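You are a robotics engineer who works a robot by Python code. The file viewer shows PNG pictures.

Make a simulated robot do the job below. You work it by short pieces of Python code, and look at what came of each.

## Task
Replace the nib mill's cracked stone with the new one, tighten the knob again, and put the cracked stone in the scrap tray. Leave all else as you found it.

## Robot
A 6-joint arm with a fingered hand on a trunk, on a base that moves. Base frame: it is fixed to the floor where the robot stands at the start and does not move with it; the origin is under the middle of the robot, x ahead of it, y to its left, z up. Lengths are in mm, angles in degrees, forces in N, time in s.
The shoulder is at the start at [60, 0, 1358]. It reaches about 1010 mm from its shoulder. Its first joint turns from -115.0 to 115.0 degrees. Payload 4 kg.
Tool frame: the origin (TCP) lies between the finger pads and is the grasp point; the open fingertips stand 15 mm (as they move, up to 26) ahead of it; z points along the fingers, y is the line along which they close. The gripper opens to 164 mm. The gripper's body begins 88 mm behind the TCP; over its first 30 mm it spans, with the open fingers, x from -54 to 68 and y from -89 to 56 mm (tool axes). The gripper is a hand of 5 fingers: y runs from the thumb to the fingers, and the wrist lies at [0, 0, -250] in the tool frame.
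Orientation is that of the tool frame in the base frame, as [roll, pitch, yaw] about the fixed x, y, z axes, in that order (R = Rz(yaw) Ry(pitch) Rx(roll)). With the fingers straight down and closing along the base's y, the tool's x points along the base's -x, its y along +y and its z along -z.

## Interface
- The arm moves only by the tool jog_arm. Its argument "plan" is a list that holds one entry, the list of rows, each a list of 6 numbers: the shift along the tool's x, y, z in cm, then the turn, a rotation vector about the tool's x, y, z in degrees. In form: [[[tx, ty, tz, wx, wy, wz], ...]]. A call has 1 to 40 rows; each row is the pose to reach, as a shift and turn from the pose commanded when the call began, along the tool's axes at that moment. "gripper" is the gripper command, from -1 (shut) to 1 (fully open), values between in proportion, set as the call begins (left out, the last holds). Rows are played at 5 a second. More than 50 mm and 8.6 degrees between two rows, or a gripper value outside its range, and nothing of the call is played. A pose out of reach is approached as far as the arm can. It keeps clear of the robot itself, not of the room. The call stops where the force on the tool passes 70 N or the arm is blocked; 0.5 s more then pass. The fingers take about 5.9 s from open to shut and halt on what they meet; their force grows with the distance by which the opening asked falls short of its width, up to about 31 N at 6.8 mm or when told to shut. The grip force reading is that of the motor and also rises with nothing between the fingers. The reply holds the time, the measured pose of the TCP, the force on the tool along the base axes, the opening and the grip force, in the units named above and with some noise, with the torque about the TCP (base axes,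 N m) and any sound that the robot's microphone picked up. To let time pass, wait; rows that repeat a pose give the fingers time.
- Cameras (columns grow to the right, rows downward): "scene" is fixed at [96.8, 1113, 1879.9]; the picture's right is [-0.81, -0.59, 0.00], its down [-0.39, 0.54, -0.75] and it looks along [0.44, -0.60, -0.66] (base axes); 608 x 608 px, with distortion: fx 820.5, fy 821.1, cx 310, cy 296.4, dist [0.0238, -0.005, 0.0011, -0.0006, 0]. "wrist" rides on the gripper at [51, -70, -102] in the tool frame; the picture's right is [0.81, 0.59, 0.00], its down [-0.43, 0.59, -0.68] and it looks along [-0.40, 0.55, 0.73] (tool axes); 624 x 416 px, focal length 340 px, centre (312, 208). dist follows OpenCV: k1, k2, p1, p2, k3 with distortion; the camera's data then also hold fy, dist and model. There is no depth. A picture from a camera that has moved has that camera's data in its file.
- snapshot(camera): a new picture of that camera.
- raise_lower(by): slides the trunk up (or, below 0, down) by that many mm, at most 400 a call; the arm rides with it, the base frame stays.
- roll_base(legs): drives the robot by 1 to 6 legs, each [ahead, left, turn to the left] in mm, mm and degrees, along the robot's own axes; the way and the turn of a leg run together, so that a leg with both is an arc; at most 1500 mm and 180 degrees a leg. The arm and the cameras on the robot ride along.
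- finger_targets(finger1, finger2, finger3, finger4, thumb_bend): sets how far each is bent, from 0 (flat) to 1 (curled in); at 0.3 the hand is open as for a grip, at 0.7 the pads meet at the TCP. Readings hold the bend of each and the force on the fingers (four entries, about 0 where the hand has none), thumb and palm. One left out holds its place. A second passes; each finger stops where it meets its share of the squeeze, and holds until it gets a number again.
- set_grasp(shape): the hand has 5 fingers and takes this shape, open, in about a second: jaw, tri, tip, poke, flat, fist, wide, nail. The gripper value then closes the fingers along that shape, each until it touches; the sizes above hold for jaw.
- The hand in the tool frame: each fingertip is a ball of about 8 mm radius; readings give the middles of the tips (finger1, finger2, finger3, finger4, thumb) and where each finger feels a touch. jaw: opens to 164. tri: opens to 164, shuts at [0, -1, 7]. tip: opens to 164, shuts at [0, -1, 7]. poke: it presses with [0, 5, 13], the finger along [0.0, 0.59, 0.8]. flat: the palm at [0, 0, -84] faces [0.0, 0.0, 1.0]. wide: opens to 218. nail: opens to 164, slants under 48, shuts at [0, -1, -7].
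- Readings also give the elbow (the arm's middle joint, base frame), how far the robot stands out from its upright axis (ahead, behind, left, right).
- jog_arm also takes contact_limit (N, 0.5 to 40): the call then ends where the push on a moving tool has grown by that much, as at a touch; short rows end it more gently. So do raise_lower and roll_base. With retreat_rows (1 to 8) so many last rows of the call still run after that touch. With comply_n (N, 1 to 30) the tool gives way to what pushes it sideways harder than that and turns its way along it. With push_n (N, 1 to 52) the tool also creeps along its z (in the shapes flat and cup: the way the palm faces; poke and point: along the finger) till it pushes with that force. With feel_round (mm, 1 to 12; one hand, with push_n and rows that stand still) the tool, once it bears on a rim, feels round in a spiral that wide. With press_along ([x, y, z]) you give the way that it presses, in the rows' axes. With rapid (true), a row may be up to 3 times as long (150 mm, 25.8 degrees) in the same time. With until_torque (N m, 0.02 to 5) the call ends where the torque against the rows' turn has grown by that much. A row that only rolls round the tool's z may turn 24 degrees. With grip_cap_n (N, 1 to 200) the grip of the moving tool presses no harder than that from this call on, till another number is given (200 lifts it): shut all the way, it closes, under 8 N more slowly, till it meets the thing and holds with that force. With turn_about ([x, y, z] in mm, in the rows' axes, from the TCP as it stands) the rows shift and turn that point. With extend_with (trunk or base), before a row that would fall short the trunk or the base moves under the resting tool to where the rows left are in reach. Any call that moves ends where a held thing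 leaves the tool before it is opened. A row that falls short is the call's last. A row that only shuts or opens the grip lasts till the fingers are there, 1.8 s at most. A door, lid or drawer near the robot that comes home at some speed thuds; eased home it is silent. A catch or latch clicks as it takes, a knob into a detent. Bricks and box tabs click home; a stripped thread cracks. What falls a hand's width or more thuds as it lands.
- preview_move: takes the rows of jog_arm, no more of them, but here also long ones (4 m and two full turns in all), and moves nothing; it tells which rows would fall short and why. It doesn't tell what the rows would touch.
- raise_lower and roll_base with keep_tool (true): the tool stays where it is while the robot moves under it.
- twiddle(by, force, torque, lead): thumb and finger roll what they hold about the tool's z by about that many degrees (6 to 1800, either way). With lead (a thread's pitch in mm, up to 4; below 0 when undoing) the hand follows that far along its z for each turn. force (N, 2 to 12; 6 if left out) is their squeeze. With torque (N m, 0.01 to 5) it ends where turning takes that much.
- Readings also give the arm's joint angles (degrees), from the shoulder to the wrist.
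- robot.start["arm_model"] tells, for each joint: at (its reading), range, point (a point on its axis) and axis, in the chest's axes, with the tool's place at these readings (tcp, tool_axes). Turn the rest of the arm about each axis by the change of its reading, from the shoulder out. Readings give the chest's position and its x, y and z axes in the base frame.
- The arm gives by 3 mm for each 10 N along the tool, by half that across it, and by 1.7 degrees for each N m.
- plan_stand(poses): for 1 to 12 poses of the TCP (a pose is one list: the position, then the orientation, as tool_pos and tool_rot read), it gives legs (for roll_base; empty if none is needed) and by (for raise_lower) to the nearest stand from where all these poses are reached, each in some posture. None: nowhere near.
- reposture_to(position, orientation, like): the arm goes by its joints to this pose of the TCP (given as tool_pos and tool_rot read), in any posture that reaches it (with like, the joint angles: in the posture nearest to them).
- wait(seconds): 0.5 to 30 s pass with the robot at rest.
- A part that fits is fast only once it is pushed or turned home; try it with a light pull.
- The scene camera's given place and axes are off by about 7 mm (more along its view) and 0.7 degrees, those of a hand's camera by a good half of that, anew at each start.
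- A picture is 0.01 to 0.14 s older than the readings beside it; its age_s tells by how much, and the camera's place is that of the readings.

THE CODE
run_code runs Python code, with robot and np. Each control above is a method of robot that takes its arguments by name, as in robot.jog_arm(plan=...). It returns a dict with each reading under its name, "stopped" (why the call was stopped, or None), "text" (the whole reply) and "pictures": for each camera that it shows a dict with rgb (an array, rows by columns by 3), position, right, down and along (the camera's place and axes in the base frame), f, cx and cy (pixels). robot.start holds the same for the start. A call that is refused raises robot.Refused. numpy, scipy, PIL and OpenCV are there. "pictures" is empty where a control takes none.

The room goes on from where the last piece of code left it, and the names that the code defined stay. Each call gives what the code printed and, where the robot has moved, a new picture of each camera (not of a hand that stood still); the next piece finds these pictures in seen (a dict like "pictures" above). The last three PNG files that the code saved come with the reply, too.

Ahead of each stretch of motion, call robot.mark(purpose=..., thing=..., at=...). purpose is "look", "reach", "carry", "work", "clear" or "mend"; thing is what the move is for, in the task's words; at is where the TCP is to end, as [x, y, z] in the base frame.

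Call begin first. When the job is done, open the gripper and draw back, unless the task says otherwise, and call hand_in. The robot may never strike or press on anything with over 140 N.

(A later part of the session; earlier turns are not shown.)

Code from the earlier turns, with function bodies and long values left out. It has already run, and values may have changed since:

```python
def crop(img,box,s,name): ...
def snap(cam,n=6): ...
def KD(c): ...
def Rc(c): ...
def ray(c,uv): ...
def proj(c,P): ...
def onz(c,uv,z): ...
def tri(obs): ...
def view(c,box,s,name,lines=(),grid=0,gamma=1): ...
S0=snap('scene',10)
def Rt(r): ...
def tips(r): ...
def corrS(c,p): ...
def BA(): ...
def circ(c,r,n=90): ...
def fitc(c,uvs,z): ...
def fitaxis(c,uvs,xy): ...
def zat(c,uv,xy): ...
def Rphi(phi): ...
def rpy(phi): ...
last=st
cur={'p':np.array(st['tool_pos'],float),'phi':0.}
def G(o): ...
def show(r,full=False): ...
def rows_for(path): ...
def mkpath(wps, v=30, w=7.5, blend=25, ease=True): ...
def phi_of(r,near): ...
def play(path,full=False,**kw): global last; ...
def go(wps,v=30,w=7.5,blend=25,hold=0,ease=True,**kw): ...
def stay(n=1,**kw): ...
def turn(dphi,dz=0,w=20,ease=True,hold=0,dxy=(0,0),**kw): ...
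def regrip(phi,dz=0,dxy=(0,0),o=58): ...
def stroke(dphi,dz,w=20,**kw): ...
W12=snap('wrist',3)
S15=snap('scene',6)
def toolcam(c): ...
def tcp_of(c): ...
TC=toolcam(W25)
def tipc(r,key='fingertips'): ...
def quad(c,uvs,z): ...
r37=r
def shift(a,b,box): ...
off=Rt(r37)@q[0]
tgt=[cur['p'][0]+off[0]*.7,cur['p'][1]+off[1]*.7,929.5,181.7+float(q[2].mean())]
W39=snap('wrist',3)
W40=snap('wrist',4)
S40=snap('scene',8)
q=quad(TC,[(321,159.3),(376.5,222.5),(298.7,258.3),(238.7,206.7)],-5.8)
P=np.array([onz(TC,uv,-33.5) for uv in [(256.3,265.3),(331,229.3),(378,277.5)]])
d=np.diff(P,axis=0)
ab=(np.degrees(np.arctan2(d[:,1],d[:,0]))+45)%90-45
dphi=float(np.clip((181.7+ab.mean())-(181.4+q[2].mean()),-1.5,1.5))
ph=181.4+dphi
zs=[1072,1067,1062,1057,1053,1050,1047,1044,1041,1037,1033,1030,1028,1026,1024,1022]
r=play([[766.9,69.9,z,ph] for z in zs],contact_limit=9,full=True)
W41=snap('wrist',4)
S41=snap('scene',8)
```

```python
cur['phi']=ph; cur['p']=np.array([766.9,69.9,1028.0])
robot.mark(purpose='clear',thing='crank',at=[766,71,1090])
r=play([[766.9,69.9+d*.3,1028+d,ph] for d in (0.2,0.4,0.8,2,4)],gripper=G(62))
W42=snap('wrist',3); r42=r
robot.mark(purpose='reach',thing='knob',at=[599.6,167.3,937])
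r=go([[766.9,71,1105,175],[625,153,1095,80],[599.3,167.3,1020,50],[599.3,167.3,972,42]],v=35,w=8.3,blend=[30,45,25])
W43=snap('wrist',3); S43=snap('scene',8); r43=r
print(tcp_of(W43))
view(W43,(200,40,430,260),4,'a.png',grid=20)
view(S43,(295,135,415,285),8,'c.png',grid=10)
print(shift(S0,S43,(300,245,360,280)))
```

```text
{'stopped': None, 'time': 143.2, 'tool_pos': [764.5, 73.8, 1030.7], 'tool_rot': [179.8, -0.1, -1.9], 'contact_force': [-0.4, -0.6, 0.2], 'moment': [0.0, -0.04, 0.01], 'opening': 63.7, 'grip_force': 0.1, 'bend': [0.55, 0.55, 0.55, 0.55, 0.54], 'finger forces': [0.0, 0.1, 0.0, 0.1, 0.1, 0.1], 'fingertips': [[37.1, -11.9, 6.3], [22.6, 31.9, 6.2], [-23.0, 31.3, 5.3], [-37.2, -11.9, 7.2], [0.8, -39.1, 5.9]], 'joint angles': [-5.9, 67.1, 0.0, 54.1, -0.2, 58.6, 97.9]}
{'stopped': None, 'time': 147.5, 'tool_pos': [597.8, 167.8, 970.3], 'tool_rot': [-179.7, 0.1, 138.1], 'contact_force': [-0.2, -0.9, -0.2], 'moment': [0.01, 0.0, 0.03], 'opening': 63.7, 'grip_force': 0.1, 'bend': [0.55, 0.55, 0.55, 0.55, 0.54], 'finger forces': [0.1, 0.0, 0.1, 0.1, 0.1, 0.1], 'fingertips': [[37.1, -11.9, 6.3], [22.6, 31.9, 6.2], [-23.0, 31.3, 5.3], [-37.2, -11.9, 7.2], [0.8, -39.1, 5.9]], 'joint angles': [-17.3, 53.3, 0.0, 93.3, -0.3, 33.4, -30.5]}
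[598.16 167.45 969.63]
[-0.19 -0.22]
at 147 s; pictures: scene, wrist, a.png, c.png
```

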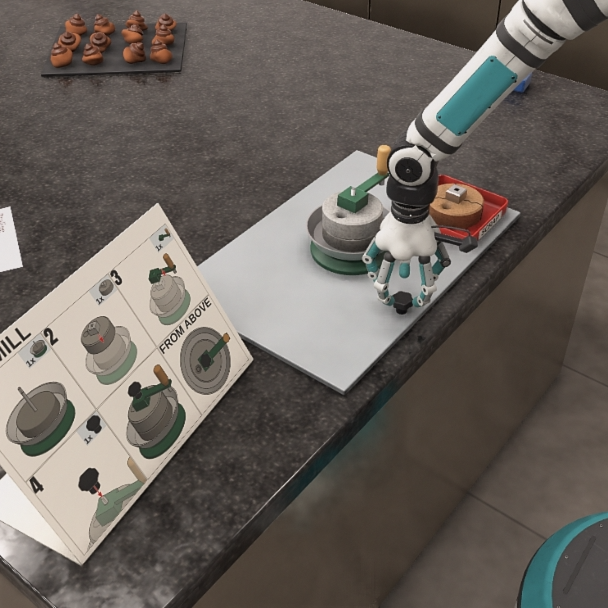

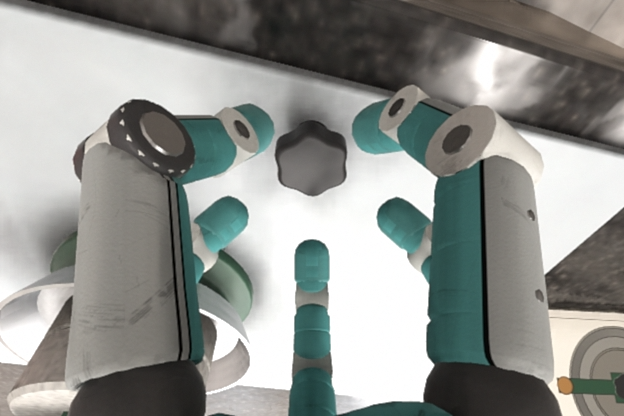

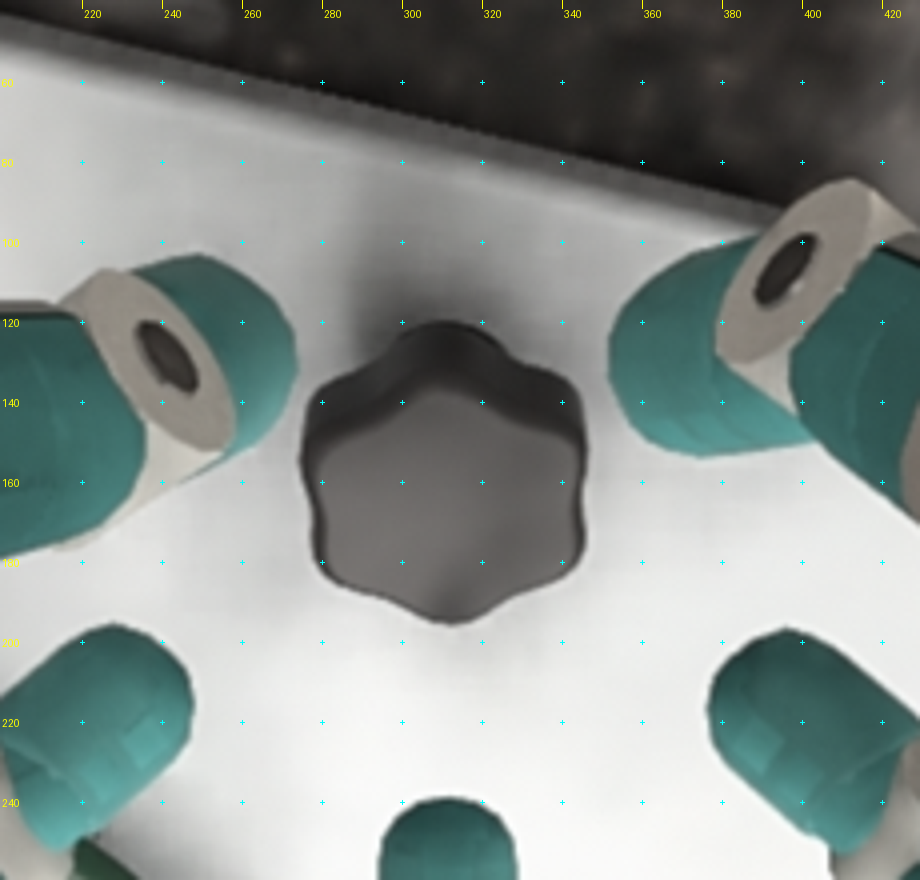

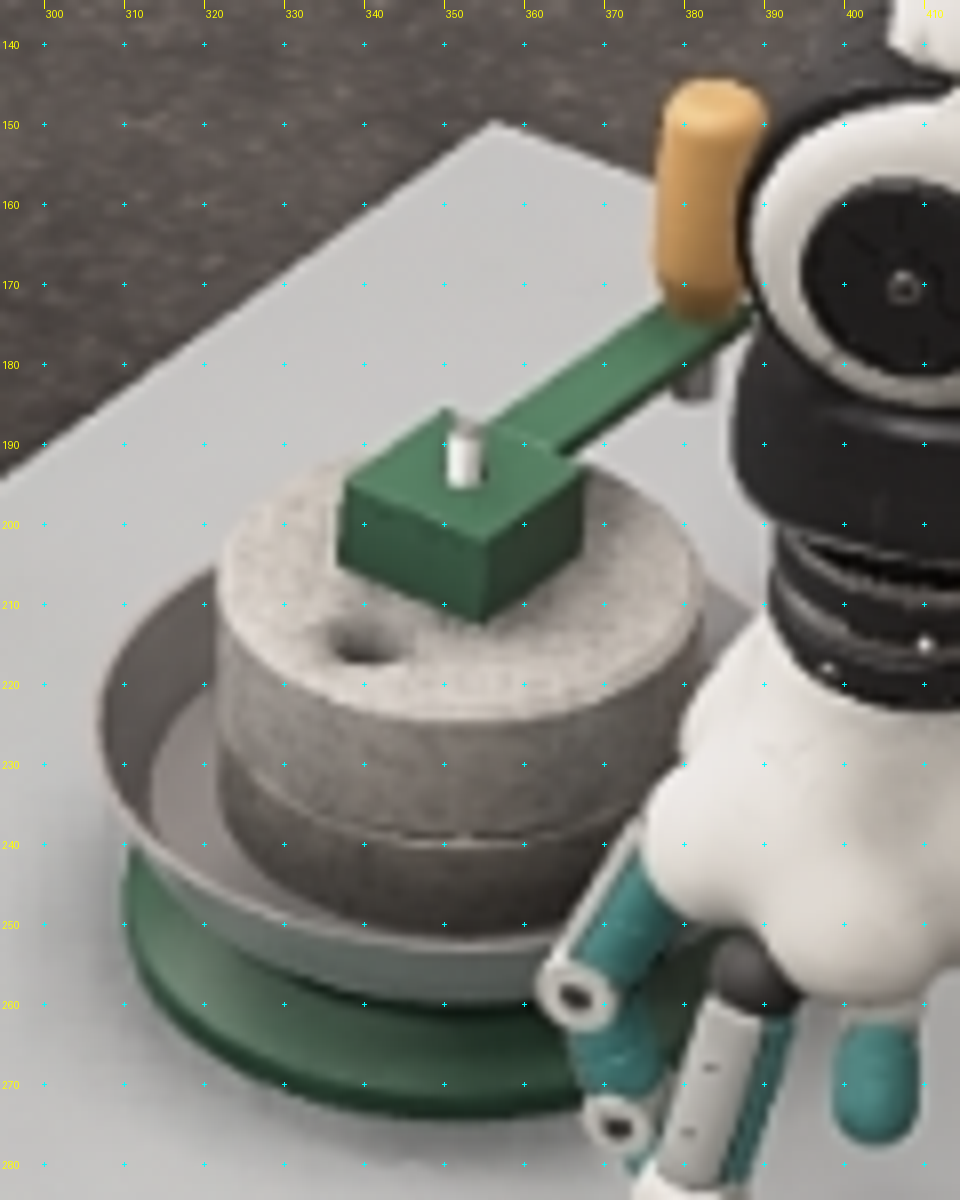

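```python
r=go([[600.5,166.8,938.7,42]],v=14,gripper=G(56))
W44=snap('wrist',3); r44=r
r=stay(3,gripper=-1,full=True)
W45=snap('wrist',3); r45=r
view(W44,(200,90,430,310),4,'b.png',grid=20)
view(W45,(200,90,430,310),4,'a.png',grid=20)
```

```text
{'stopped': None, 'time': 148.8, 'tool_pos': [602.2, 168.6, 936.7], 'tool_rot': [-179.8, 0.2, 137.9], 'contact_force': [0.2, -0.2, 0.2], 'moment': [-0.01, -0.01, 0.03], 'opening': 56.2, 'grip_force': 0.0, 'bend': [0.57, 0.57, 0.57, 0.57, 0.56], 'finger forces': [0.0, 0.1, 0.0, 0.0, 0.1, 0.0], 'fingertips': [[33.6, -11.0, 5.9], [20.7, 28.9, 5.8], [-21.2, 28.7, 7.3], [-34.1, -11.0, 5.8], [-0.4, -35.8, 6.7]], 'joint angles': [-17.2, 57.8, 0.0, 90.6, -0.3, 31.5, -30.5]}
time: 150.8
tool_pos: [602.2, 168.6, 936.6]
tool_rot: [-179.8, 0.2, 137.9]
contact_force: [0.1, 0.4, 0.3]
mean force: [-0.2, -0.1, 0.16]
moment: [0.0, 0.01, 0.03]
opening: 33.5
grip_force: 31.1
shape: jaw
bend: [0.63, 0.64, 0.64, 0.64, 0.62]
finger forces: [27.2, 28.5, 27.9, 27.3, 29.4, 0.0]
fingertips: [[22.9, -7.4, 5.3], [12.2, 19.2, 6.2], [-11.7, 17.0, 6.2], [-20.2, -7.2, 5.4], [0.4, -22.5, 4.5]]
touch: [[17.7, -5.6, 5.6], [10.6, 14.7, 6.6], [-10.7, 13.1, 6.2], [-16.3, -6.6, 6.1], [-0.3, -18.9, 6.1]]
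joint angles: [-17.2, 57.8, 0.0, 90.7, -0.3, 31.5, -30.5]
elbow: [364.8, 94.0, 1513.6]
joints allow a turn about the tool's z of: [200.0, -140.0]
trunk travel left (down, up): [-887.0, 103.0]
robot x, y, heading: [-2.0, 2.1, -0.1]
stands out: [666.0, 308.0, 308.0, 308.0]
chest position: [2.1, 2.0, 1359.0]
chest axes: [[1.0, 0.0, -0.002], [0.0, 1.0, -0.0016], [0.002, 0.0016, 1.0]]
at 151 s; pictures: scene, wrist, b.png, a.png
```

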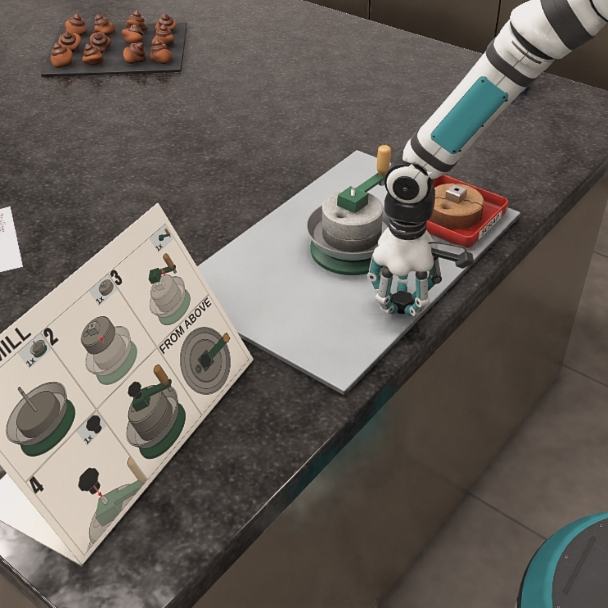

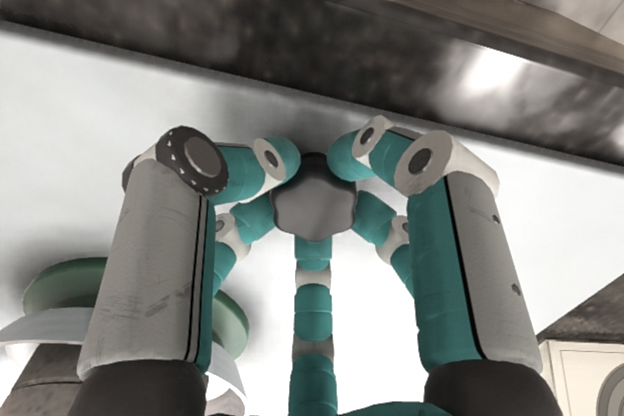

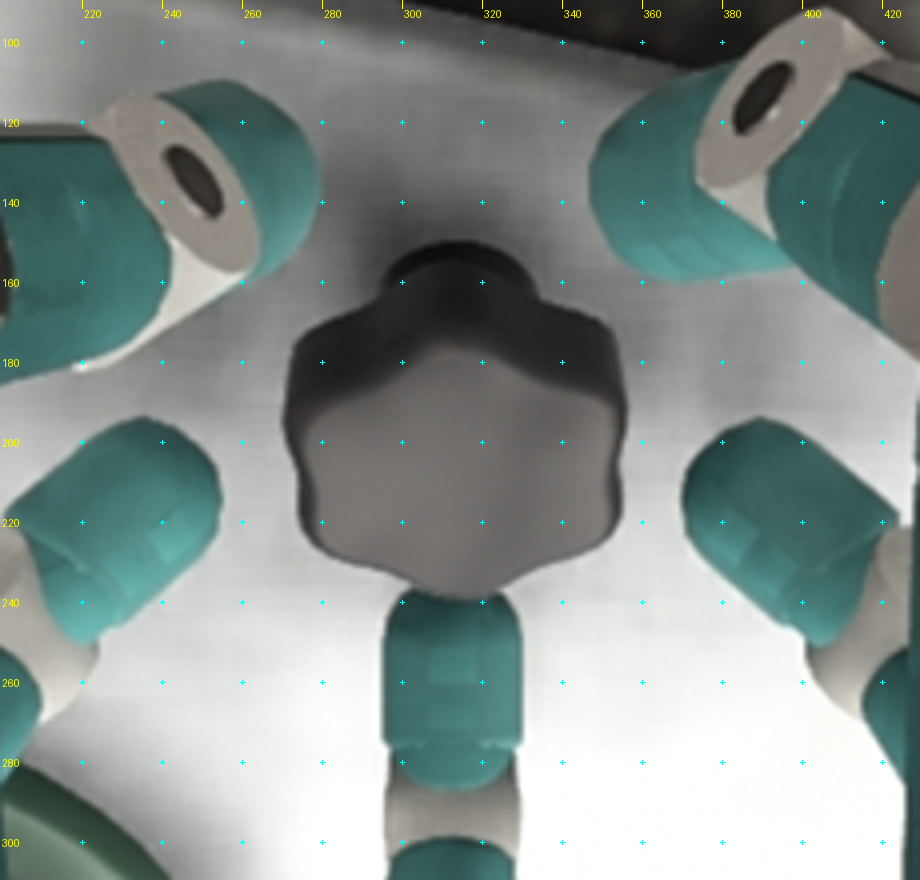

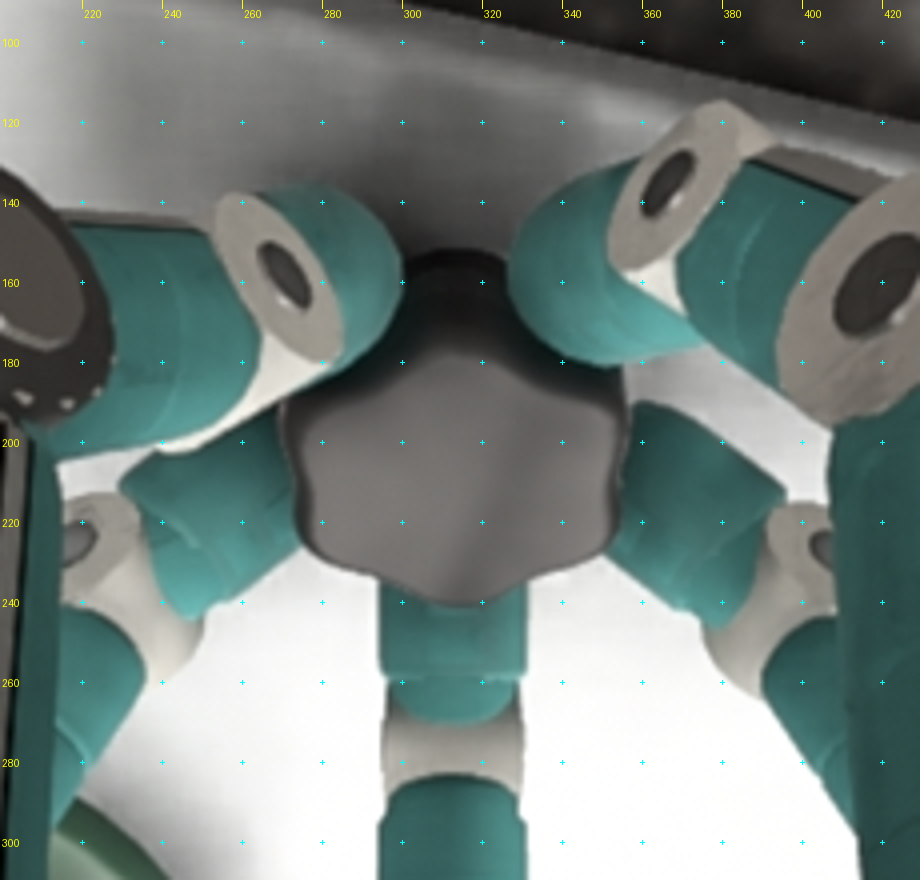

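```python
robot.mark(purpose='carry',thing='knob',at=[766.3,73.6,1066])
r=go([[600.5,166.8,1020,32],[630,150,1112,0],[766.4,73.5,1118,-74],[766.4,73.5,1104,-78]],v=35,w=8.3,blend=[30,45,10],hold=2,full=True)
W46=snap('wrist',4); S46=snap('scene',8); r46=r
print(tcp_of(W46))
view(W46,(200,20,430,260),4,'a.png',grid=20)
view(S46,(295,115,415,255),7,'c.png',grid=10)
print(shift(S15,S46,(325,90,385,135)),shift(S15,S46,(343,152,365,178)))
```

```text
time: 154.7
tool_pos: [764.9, 73.5, 1102.6]
tool_rot: [179.8, 0.1, -101.9]
contact_force: [0.6, 0.8, -1.7]
mean force: [0.56, -0.53, -0.79]
moment: [-0.01, 0.01, -0.03]
opening: 33.5
grip_force: 30.6
shape: jaw
bend: [0.63, 0.63, 0.64, 0.64, 0.62]
finger forces: [28.7, 29.6, 26.3, 26.3, 30.5, 0.0]
fingertips: [[23.0, -8.5, 6.2], [12.8, 18.5, 6.0], [-11.7, 17.0, 6.2], [-20.2, -7.2, 5.4], [0.4, -22.5, 4.5]]
touch: [[18.7, -6.4, 6.5], [11.4, 13.1, 6.2], [-9.1, 13.0, 6.4], [-16.3, -6.3, 5.9], [0.1, -18.6, 5.6]]
joint angles: [-5.8, 60.5, 0.0, 55.7, 0.1, 63.8, -162.1]
elbow: [381.6, 35.1, 1498.1]
joints allow a turn about the tool's z of: [330.0, -10.0]
trunk travel left (down, up): [-887.0, 103.0]
robot x, y, heading: [-2.0, 2.1, -0.1]
stands out: [849.0, 308.0, 308.0, 308.0]
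chest position: [3.0, 1.0, 1358.6]
chest axes: [[1.0, 0.0, -0.0024], [0.0, 1.0, -0.0011], [0.0024, 0.0011, 1.0]]
[ 765.34   71.54 1102.7 ]
[-0.01  1.03] [0.01 0.31]
at 155 s; pictures: scene, wrist, a.png, c.png
```

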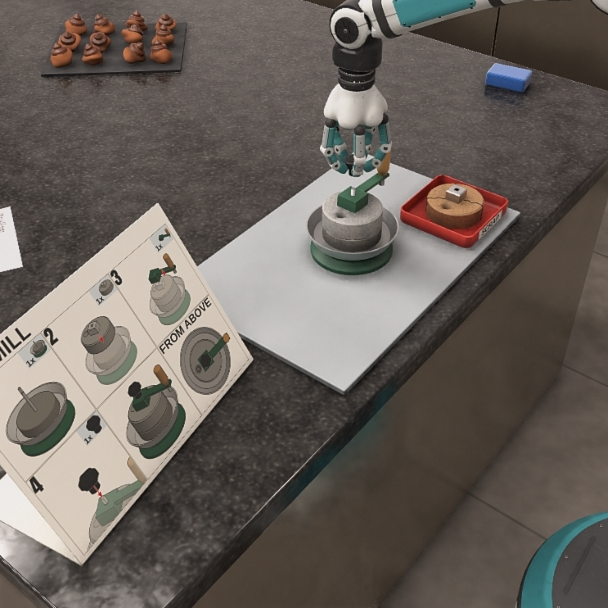

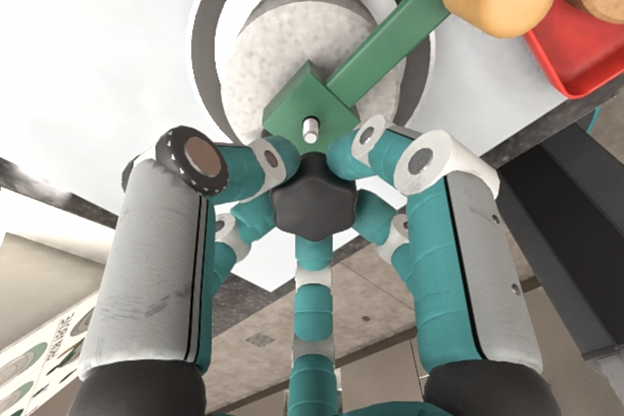

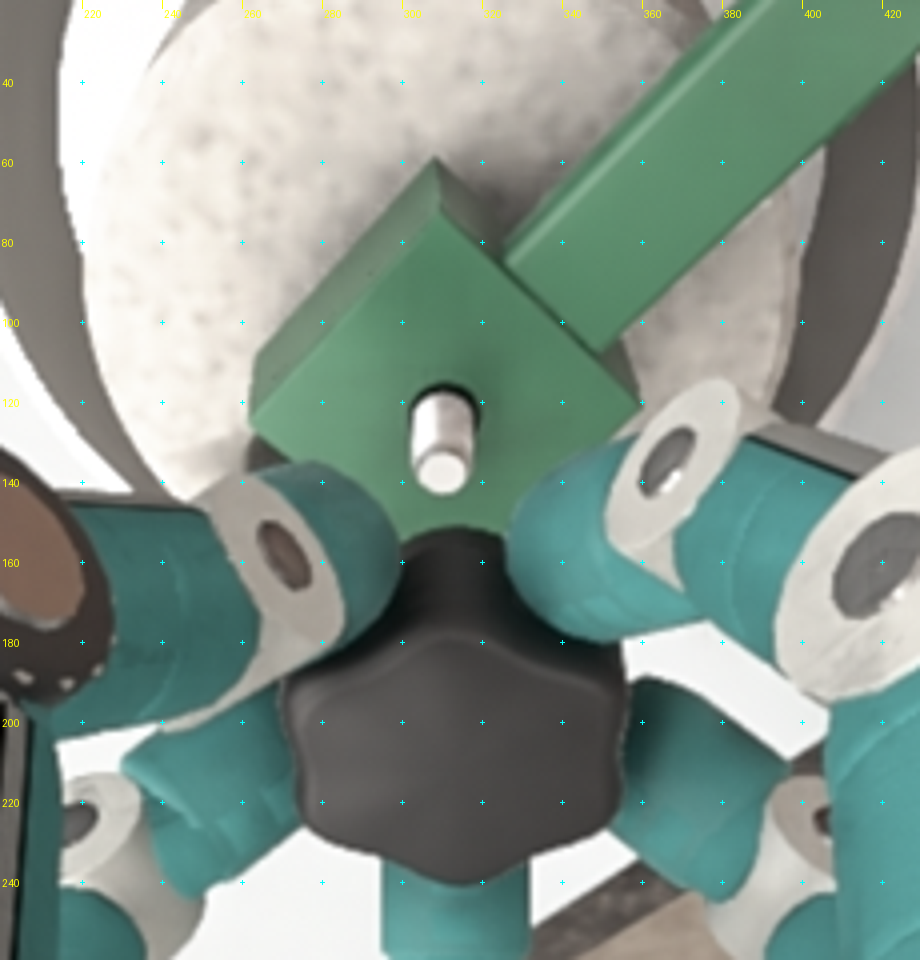

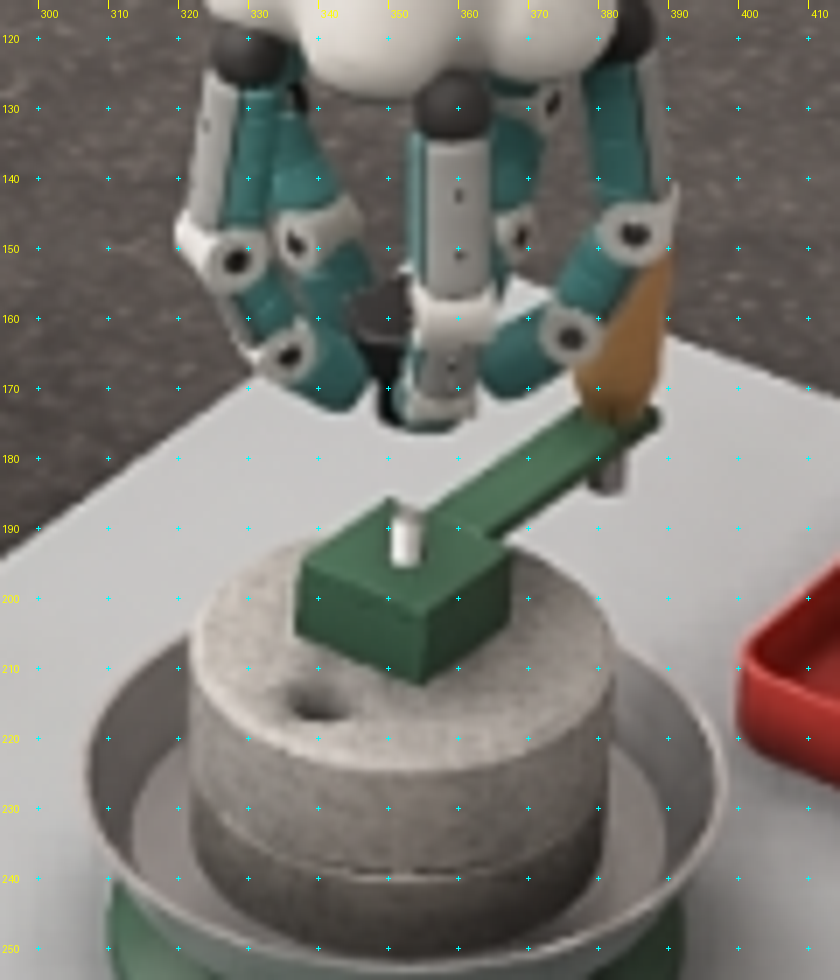

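```python
zs=[1100,1095,1090,1085,1081,1078,1076,1074,1072,1070,1068,1066,1064,1062]
r=play([[767.0,75.0,z,-78] for z in zs],contact_limit=5,full=True)
W47=snap('wrist',4); S47=snap('scene',8); r47=r
print(tcp_of(W47))
view(W47,(200,60,430,280),4,'a.png',grid=20)
view(W12,(200,60,430,280),4,'b.png',grid=20)
```

```text
time: 157.9
tool_pos: [765.8, 74.8, 1064.8]
tool_rot: [180.0, -0.1, -102.4]
contact_force: [-3.2, -1.5, 2.2]
moment: [-0.02, -0.03, -0.01]
opening: 33.5
grip_force: 31.1
shape: jaw
bend: [0.63, 0.63, 0.64, 0.64, 0.62]
finger forces: [29.3, 30.4, 26.5, 26.3, 30.6, 0.1]
fingertips: [[23.0, -8.5, 6.2], [12.8, 18.5, 6.0], [-11.7, 17.0, 6.2], [-20.2, -7.2, 5.4], [0.4, -22.5, 4.5]]
touch: [[19.2, -5.8, 5.2], [11.1, 13.9, 6.2], [-10.3, 13.2, 6.2], [-16.0, -6.7, 5.7], [-0.1, -19.3, 6.0]]
joint angles: [-6.0, 64.2, 0.0, 54.7, -0.1, 61.0, -161.6]
elbow: [390.9, 36.8, 1476.7]
joints allow a turn about the tool's z of: [330.0, -10.0]
trunk travel left (down, up): [-886.0, 104.0]
robot x, y, heading: [-2.0, 2.1, -0.1]
stands out: [849.0, 308.0, 308.0, 308.0]
chest position: [2.6, 1.1, 1357.6]
chest axes: [[1.0, 0.0, -0.0019], [0.0, 1.0, -0.0009], [0.0019, 0.0009, 1.0]]
stopped in row 13: the force on the tool changed by as much as was asked; the commanded pose now lies on the row's line, as far along as the tool got
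[ 765.21   74.43 1065.02]
at 158 s; pictures: scene, wrist, a.png, b.png
```

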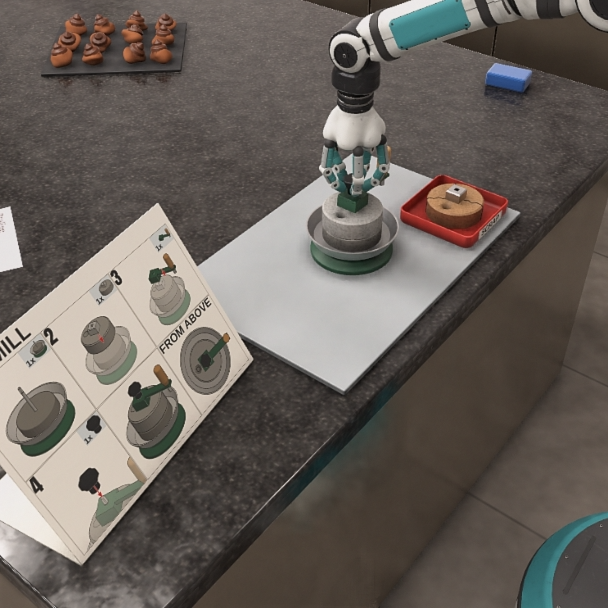

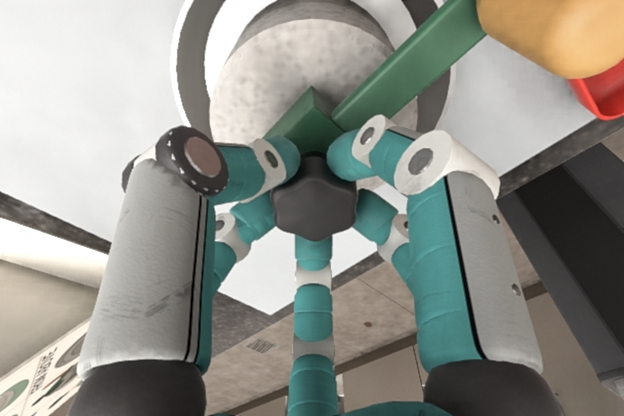

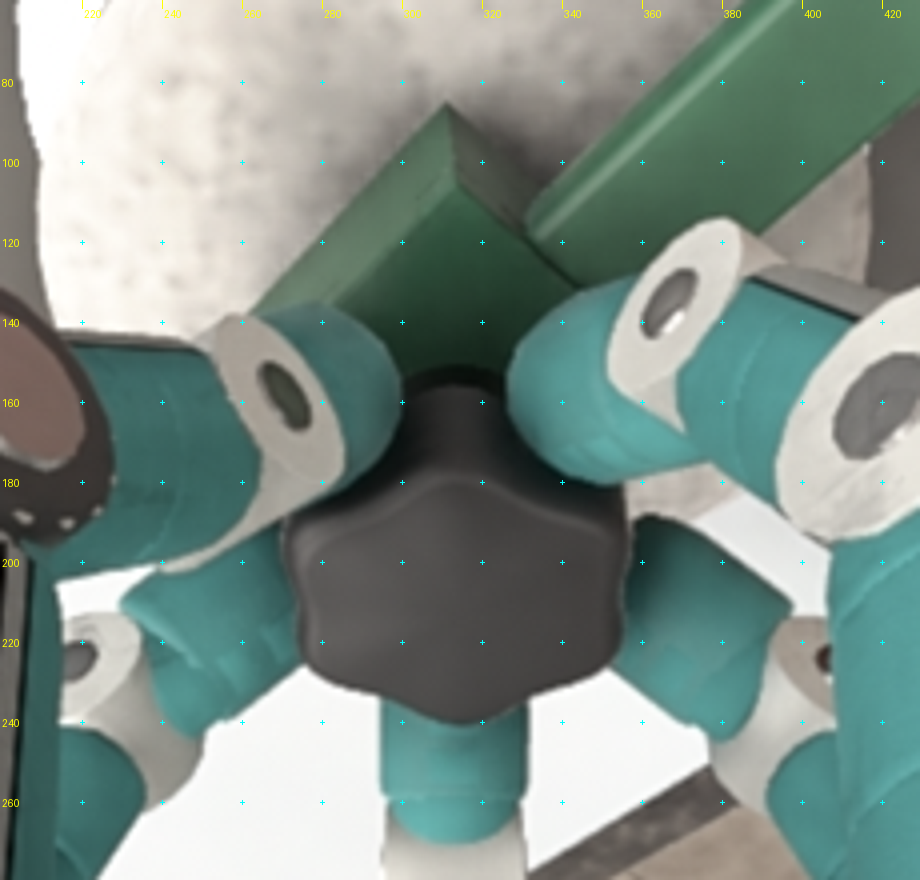

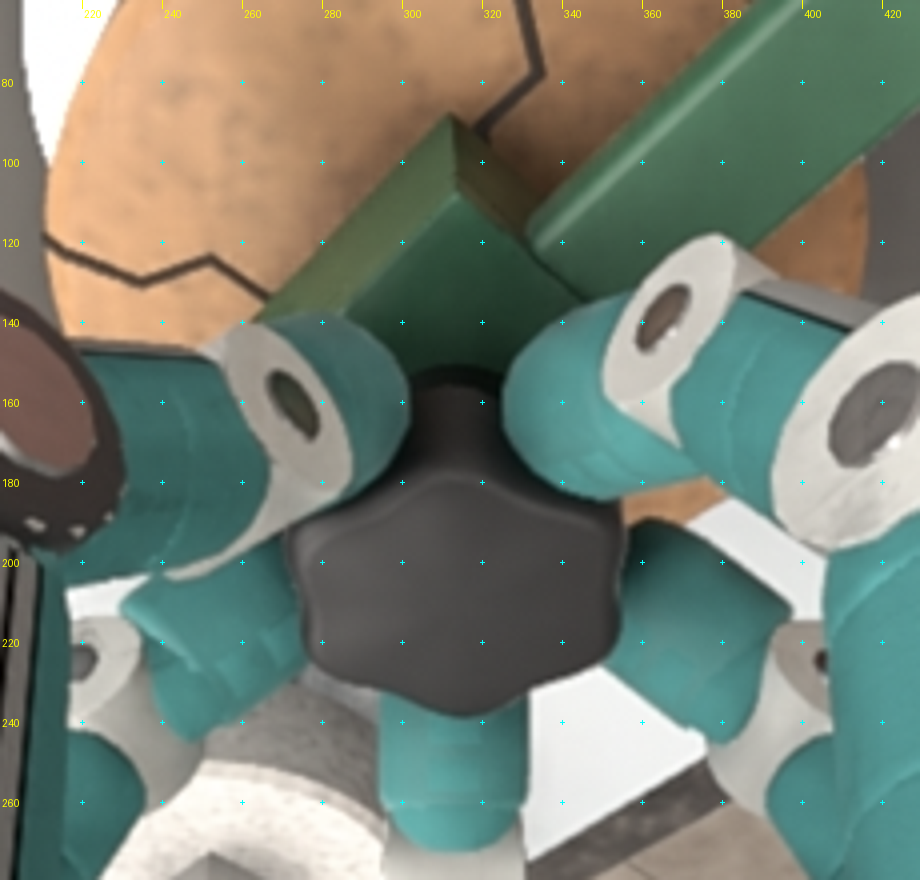

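```python
robot.mark(purpose='work',thing='knob',at=[766.3,73.6,1061])
cur['phi']=-78.; cur['p']=np.array([767.0,75.0,1065.2])
p=mkpath([[766.5,74.0,1063.4,222]],w=16)
p[:,2]=np.minimum(p[:,2],1064.3)
r=play(np.r_[p,[p[-1]]],until_torque=0.25,full=True); done=cur['phi']+78
W48=snap('wrist',4); r48=r
view(W48,(200,90,430,310),4,'a.png',grid=20)
```

```text
time: 162.6
tool_pos: [765.5, 74.0, 1063.9]
tool_rot: [179.8, -0.1, -41.9]
contact_force: [-4.4, -3.4, 1.4]
moment: [0.03, -0.02, 0.04]
opening: 33.3
grip_force: 30.8
shape: jaw
bend: [0.63, 0.63, 0.64, 0.64, 0.62]
finger forces: [28.7, 30.2, 27.5, 27.8, 29.3, 0.1]
fingertips: [[23.0, -7.1, 5.1], [12.8, 18.5, 6.0], [-11.7, 17.0, 6.2], [-20.2, -7.2, 5.4], [0.4, -22.5, 4.5]]
touch: [[17.9, -5.5, 5.5], [10.8, 15.5, 5.0], [-9.4, 13.4, 6.1], [-15.2, -5.8, 5.9], [0.4, -18.6, 6.1]]
joint angles: [-6.0, 64.1, 0.0, 55.0, -0.1, 60.9, 137.9]
elbow: [393.8, 34.3, 1475.4]
joints allow a turn about the tool's z of: [30.0, -310.0]
trunk travel left (down, up): [-886.0, 104.0]
robot x, y, heading: [-2.0, 2.1, -0.1]
stands out: [880.0, 308.0, 308.0, 308.0]
chest position: [2.7, 0.8, 1357.6]
chest axes: [[1.0, -0.0001, -0.0019], [0.0001, 1.0, -0.0006], [0.0019, 0.0006, 1.0]]
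at 163 s; pictures: scene, wrist, a.png
```

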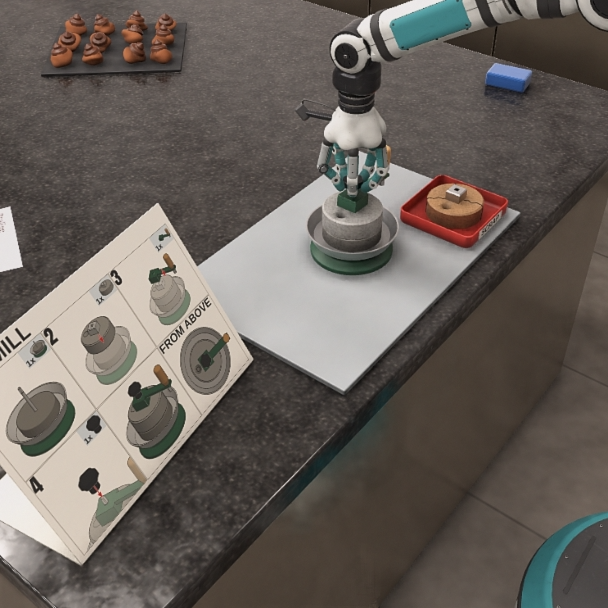

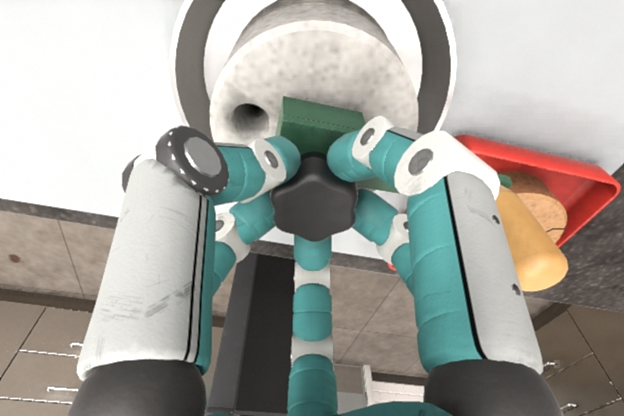

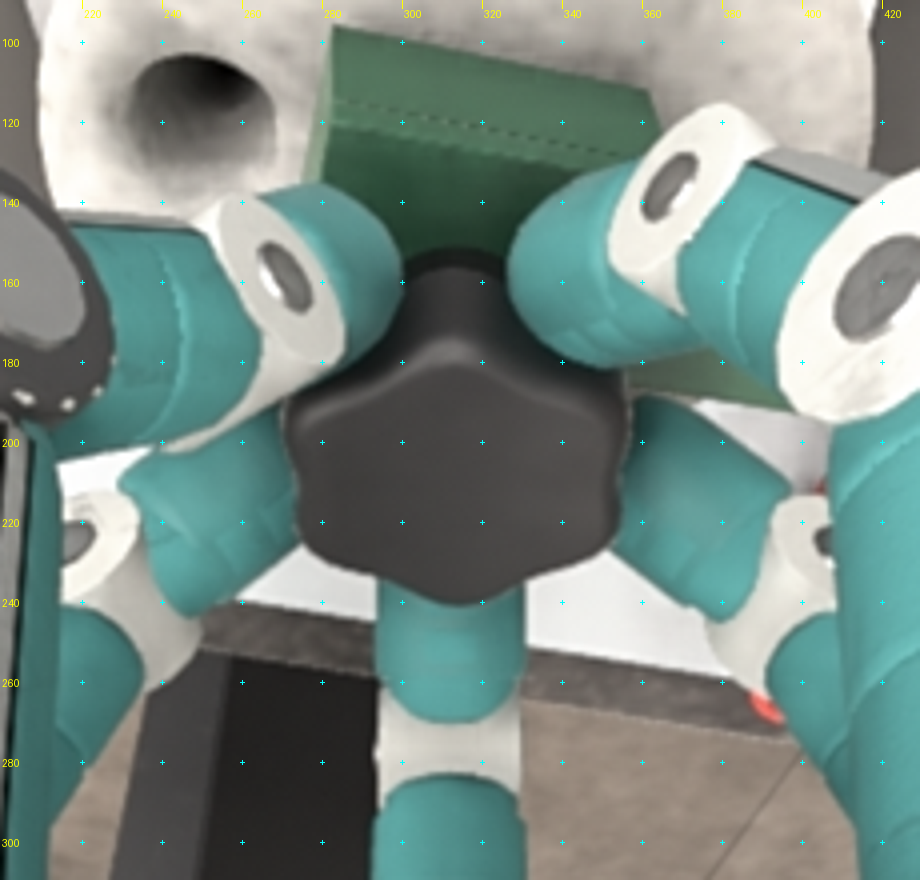

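```python
regrip(-78,dz=0.9,dxy=(-0.6,-0.5))
r=stroke(300,-1.5,until_torque=0.25); done+=cur['phi']+78
if not r['stopped']:
    regrip(-78,dz=0.6)
    r=stroke(300,-1.5,w=18,until_torque=0.25,full=True); done+=cur['phi']+78
print(done,cur)
W49=snap('wrist',4); r49=r; S49=snap('scene',6)
view(W49,(200,90,430,310),4,'a.png',grid=20)
```

```text
{'stopped': None, 'time': 168.1, 'tool_pos': [765.2, 73.7, 1064.8], 'tool_rot': [-179.8, -0.1, -101.7], 'contact_force': [0.1, 1.0, 0.3], 'moment': [0.01, 0.01, 0.02], 'opening': 57.3, 'grip_force': 0.1, 'bend': [0.56, 0.56, 0.56, 0.56, 0.56], 'finger forces': [0.0, 0.0, 0.0, 0.0, 0.1, 0.1], 'fingertips': [[34.9, -11.8, 7.1], [22.1, 29.9, 5.5], [-20.7, 29.1, 7.1], [-35.5, -10.9, 6.9], [0.0, -37.0, 6.9]], 'joint angles': [-6.0, 63.6, 0.0, 55.7, -0.1, 60.4, -162.4]}
{'stopped': None, 'time': 173.1, 'tool_pos': [763.9, 73.9, 1063.3], 'tool_rot': [179.9, -0.1, -42.0], 'contact_force': [-2.2, -2.4, 1.2], 'moment': [-0.03, -0.02, 0.05], 'opening': 31.7, 'grip_force': 31.2, 'bend': [0.63, 0.63, 0.64, 0.63, 0.62], 'finger forces': [29.9, 30.2, 27.7, 28.6, 29.2, 0.0], 'fingertips': [[23.0, -5.8, 6.0], [13.3, 17.9, 6.2], [-11.3, 17.8, 6.2], [-21.7, -5.5, 7.2], [0.0, -23.5, 5.0]], 'joint angles': [-5.9, 64.0, 0.0, 55.3, -0.1, 60.5, 138.0]}
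{'stopped': None, 'time': 177.9, 'tool_pos': [763.6, 74.1, 1063.1], 'tool_rot': [180.0, -0.3, -102.0], 'contact_force': [0.2, 0.3, -0.5], 'moment': [0.02, -0.04, 0.0], 'opening': 59.2, 'grip_force': 0.1, 'bend': [0.56, 0.56, 0.56, 0.56, 0.56], 'finger forces': [0.1, 0.1, 0.1, 0.1, 0.1, 0.0], 'fingertips': [[34.6, -11.1, 5.5], [22.0, 29.7, 6.7], [-21.3, 29.3, 6.5], [-35.7, -11.0, 5.9], [-0.2, -37.3, 6.3]], 'joint angles': [-6.0, 63.9, 0.0, 55.3, -0.1, 60.7, -161.9]}
time: 183.9
tool_pos: [764.6, 72.5, 1057.2]
tool_rot: [180.0, 0.2, -42.3]
contact_force: [0.9, -3.2, -4.5]
moment: [0.05, -0.03, 0.07]
opening: 35.2
grip_force: 30.5
shape: jaw
bend: [0.64, 0.64, 0.64, 0.64, 0.61]
finger forces: [25.2, 24.6, 23.5, 24.2, 25.3, 0.0]
fingertips: [[20.4, -6.1, 4.5], [12.0, 16.8, 4.8], [-10.6, 17.4, 6.0], [-20.9, -6.0, 5.1], [-0.7, -22.5, 4.8]]
touch: [[18.2, -4.3, 2.5], [9.4, 14.1, 3.2], [-8.7, 14.8, 2.8], [-16.5, -5.5, 2.4], [-0.3, -18.7, 4.2]]
joint angles: [-5.8, 64.1, 0.0, 55.6, 0.2, 60.2, 138.1]
elbow: [391.4, 33.6, 1476.1]
joints allow a turn about the tool's z of: [30.0, -310.0]
trunk travel left (down, up): [-886.0, 104.0]
robot x, y, heading: [-2.0, 2.1, -0.1]
stands out: [881.0, 308.0, 308.0, 308.0]
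chest position: [5.2, 1.2, 1358.0]
chest axes: [[1.0, 0.0, -0.0036], [0.0, 1.0, -0.0007], [0.0036, 0.0007, 1.0]]
900.0 {'p': array([ 765.9,   73.5, 1061.9]), 'phi': 222.0}
at 184 s; pictures: scene, wrist, a.png
```

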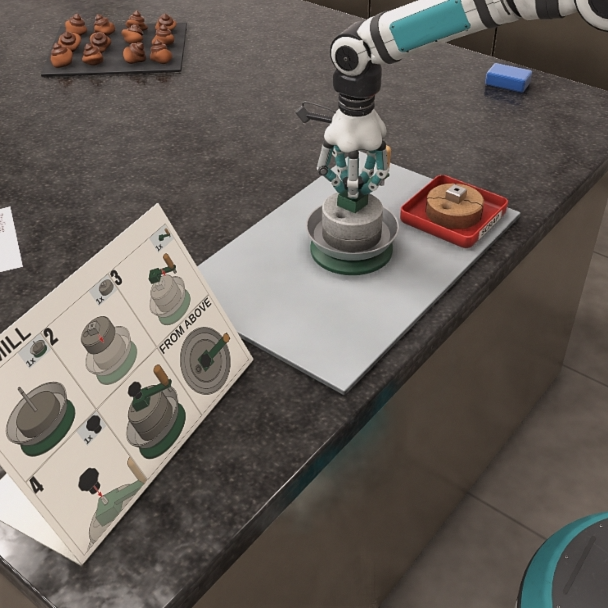

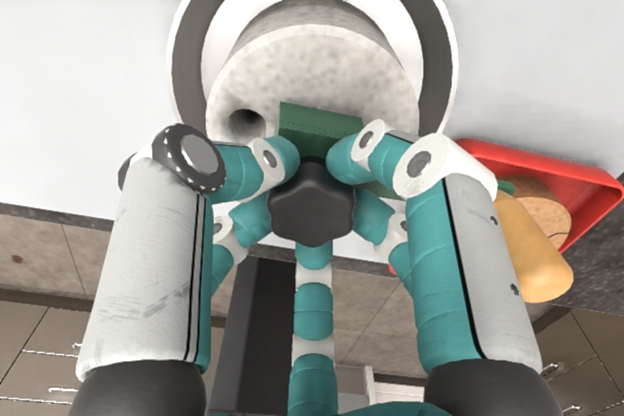

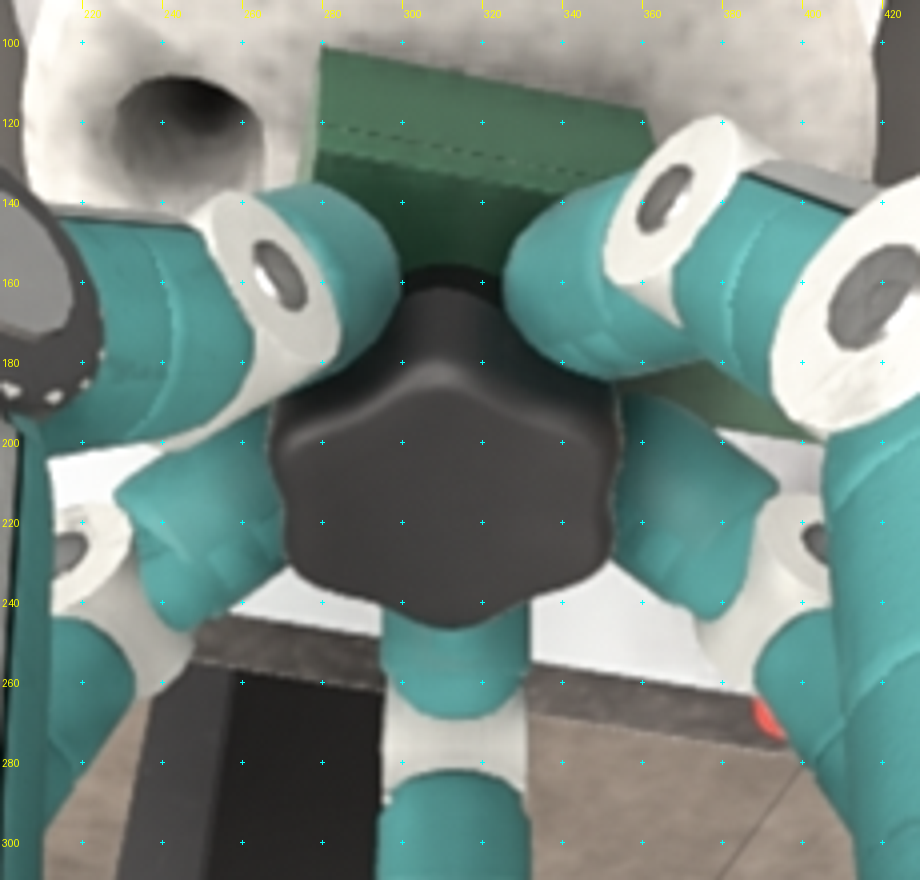

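```python
regrip(-78,dz=2.3,dxy=(0.2,-0.5))
W50=snap('wrist',3); r50=last; S50=snap('scene',6)
r=stroke(300,-1.3,w=11,until_torque=0.25,grip_cap_n=14,full=True); done+=cur['phi']+78
print(done,cur)
W51=snap('wrist',4); r51=r; S51=snap('scene',6)
view(W50,(200,90,430,310),4,'b.png',grid=20)
view(W51,(200,90,430,310),4,'a.png',grid=20)
```

```text
{'stopped': None, 'time': 189.6, 'tool_pos': [765.4, 72.6, 1063.8], 'tool_rot': [179.8, -0.2, -101.8], 'contact_force': [0.6, -0.7, -0.1], 'moment': [-0.01, 0.02, -0.03], 'opening': 58.6, 'grip_force': 0.0, 'bend': [0.56, 0.56, 0.56, 0.56, 0.56], 'finger forces': [0.0, 0.0, 0.1, 0.0, 0.0, 0.0], 'fingertips': [[35.7, -10.2, 6.1], [22.2, 30.3, 5.6], [-22.8, 29.6, 6.4], [-35.7, -11.1, 7.2], [0.1, -36.9, 7.1]], 'joint angles': [-5.9, 64.0, 0.0, 55.1, 0.0, 61.0, -162.4]}
time: 197.3
tool_pos: [765.1, 73.2, 1062.3]
tool_rot: [-179.8, 0.1, -41.9]
contact_force: [1.4, 1.2, 0.6]
moment: [-0.01, -0.04, 0.04]
opening: 30.7
grip_force: 14.4
shape: jaw
bend: [0.63, 0.63, 0.63, 0.63, 0.62]
finger forces: [10.6, 13.9, 12.4, 11.9, 13.9, 0.0]
fingertips: [[22.0, -6.9, 5.6], [13.0, 17.7, 5.5], [-13.0, 18.4, 5.3], [-21.4, -6.6, 7.3], [-0.1, -23.1, 6.0]]
touch: [[16.9, -5.1, 7.2], [10.7, 14.3, 7.3], [-9.5, 14.2, 7.4], [-17.0, -5.8, 7.2], [-0.6, -18.5, 7.1]]
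joint angles: [-5.8, 63.8, 0.0, 55.5, 0.2, 60.5, 137.6]
elbow: [391.7, 37.0, 1481.1]
joints allow a turn about the tool's z of: [30.0, -310.0]
trunk travel left (down, up): [-886.0, 104.0]
robot x, y, heading: [-2.0, 2.1, -0.1]
stands out: [881.0, 308.0, 308.0, 308.0]
chest position: [2.6, 1.5, 1356.7]
chest axes: [[1.0, 0.0, -0.0028], [0.0, 1.0, -0.0013], [0.0028, 0.0013, 1.0]]
1200.0 {'p': array([ 766.1,   73. , 1062.9]), 'phi': 222.0}
at 197 s; pictures: scene, wrist, b.png, a.png
```

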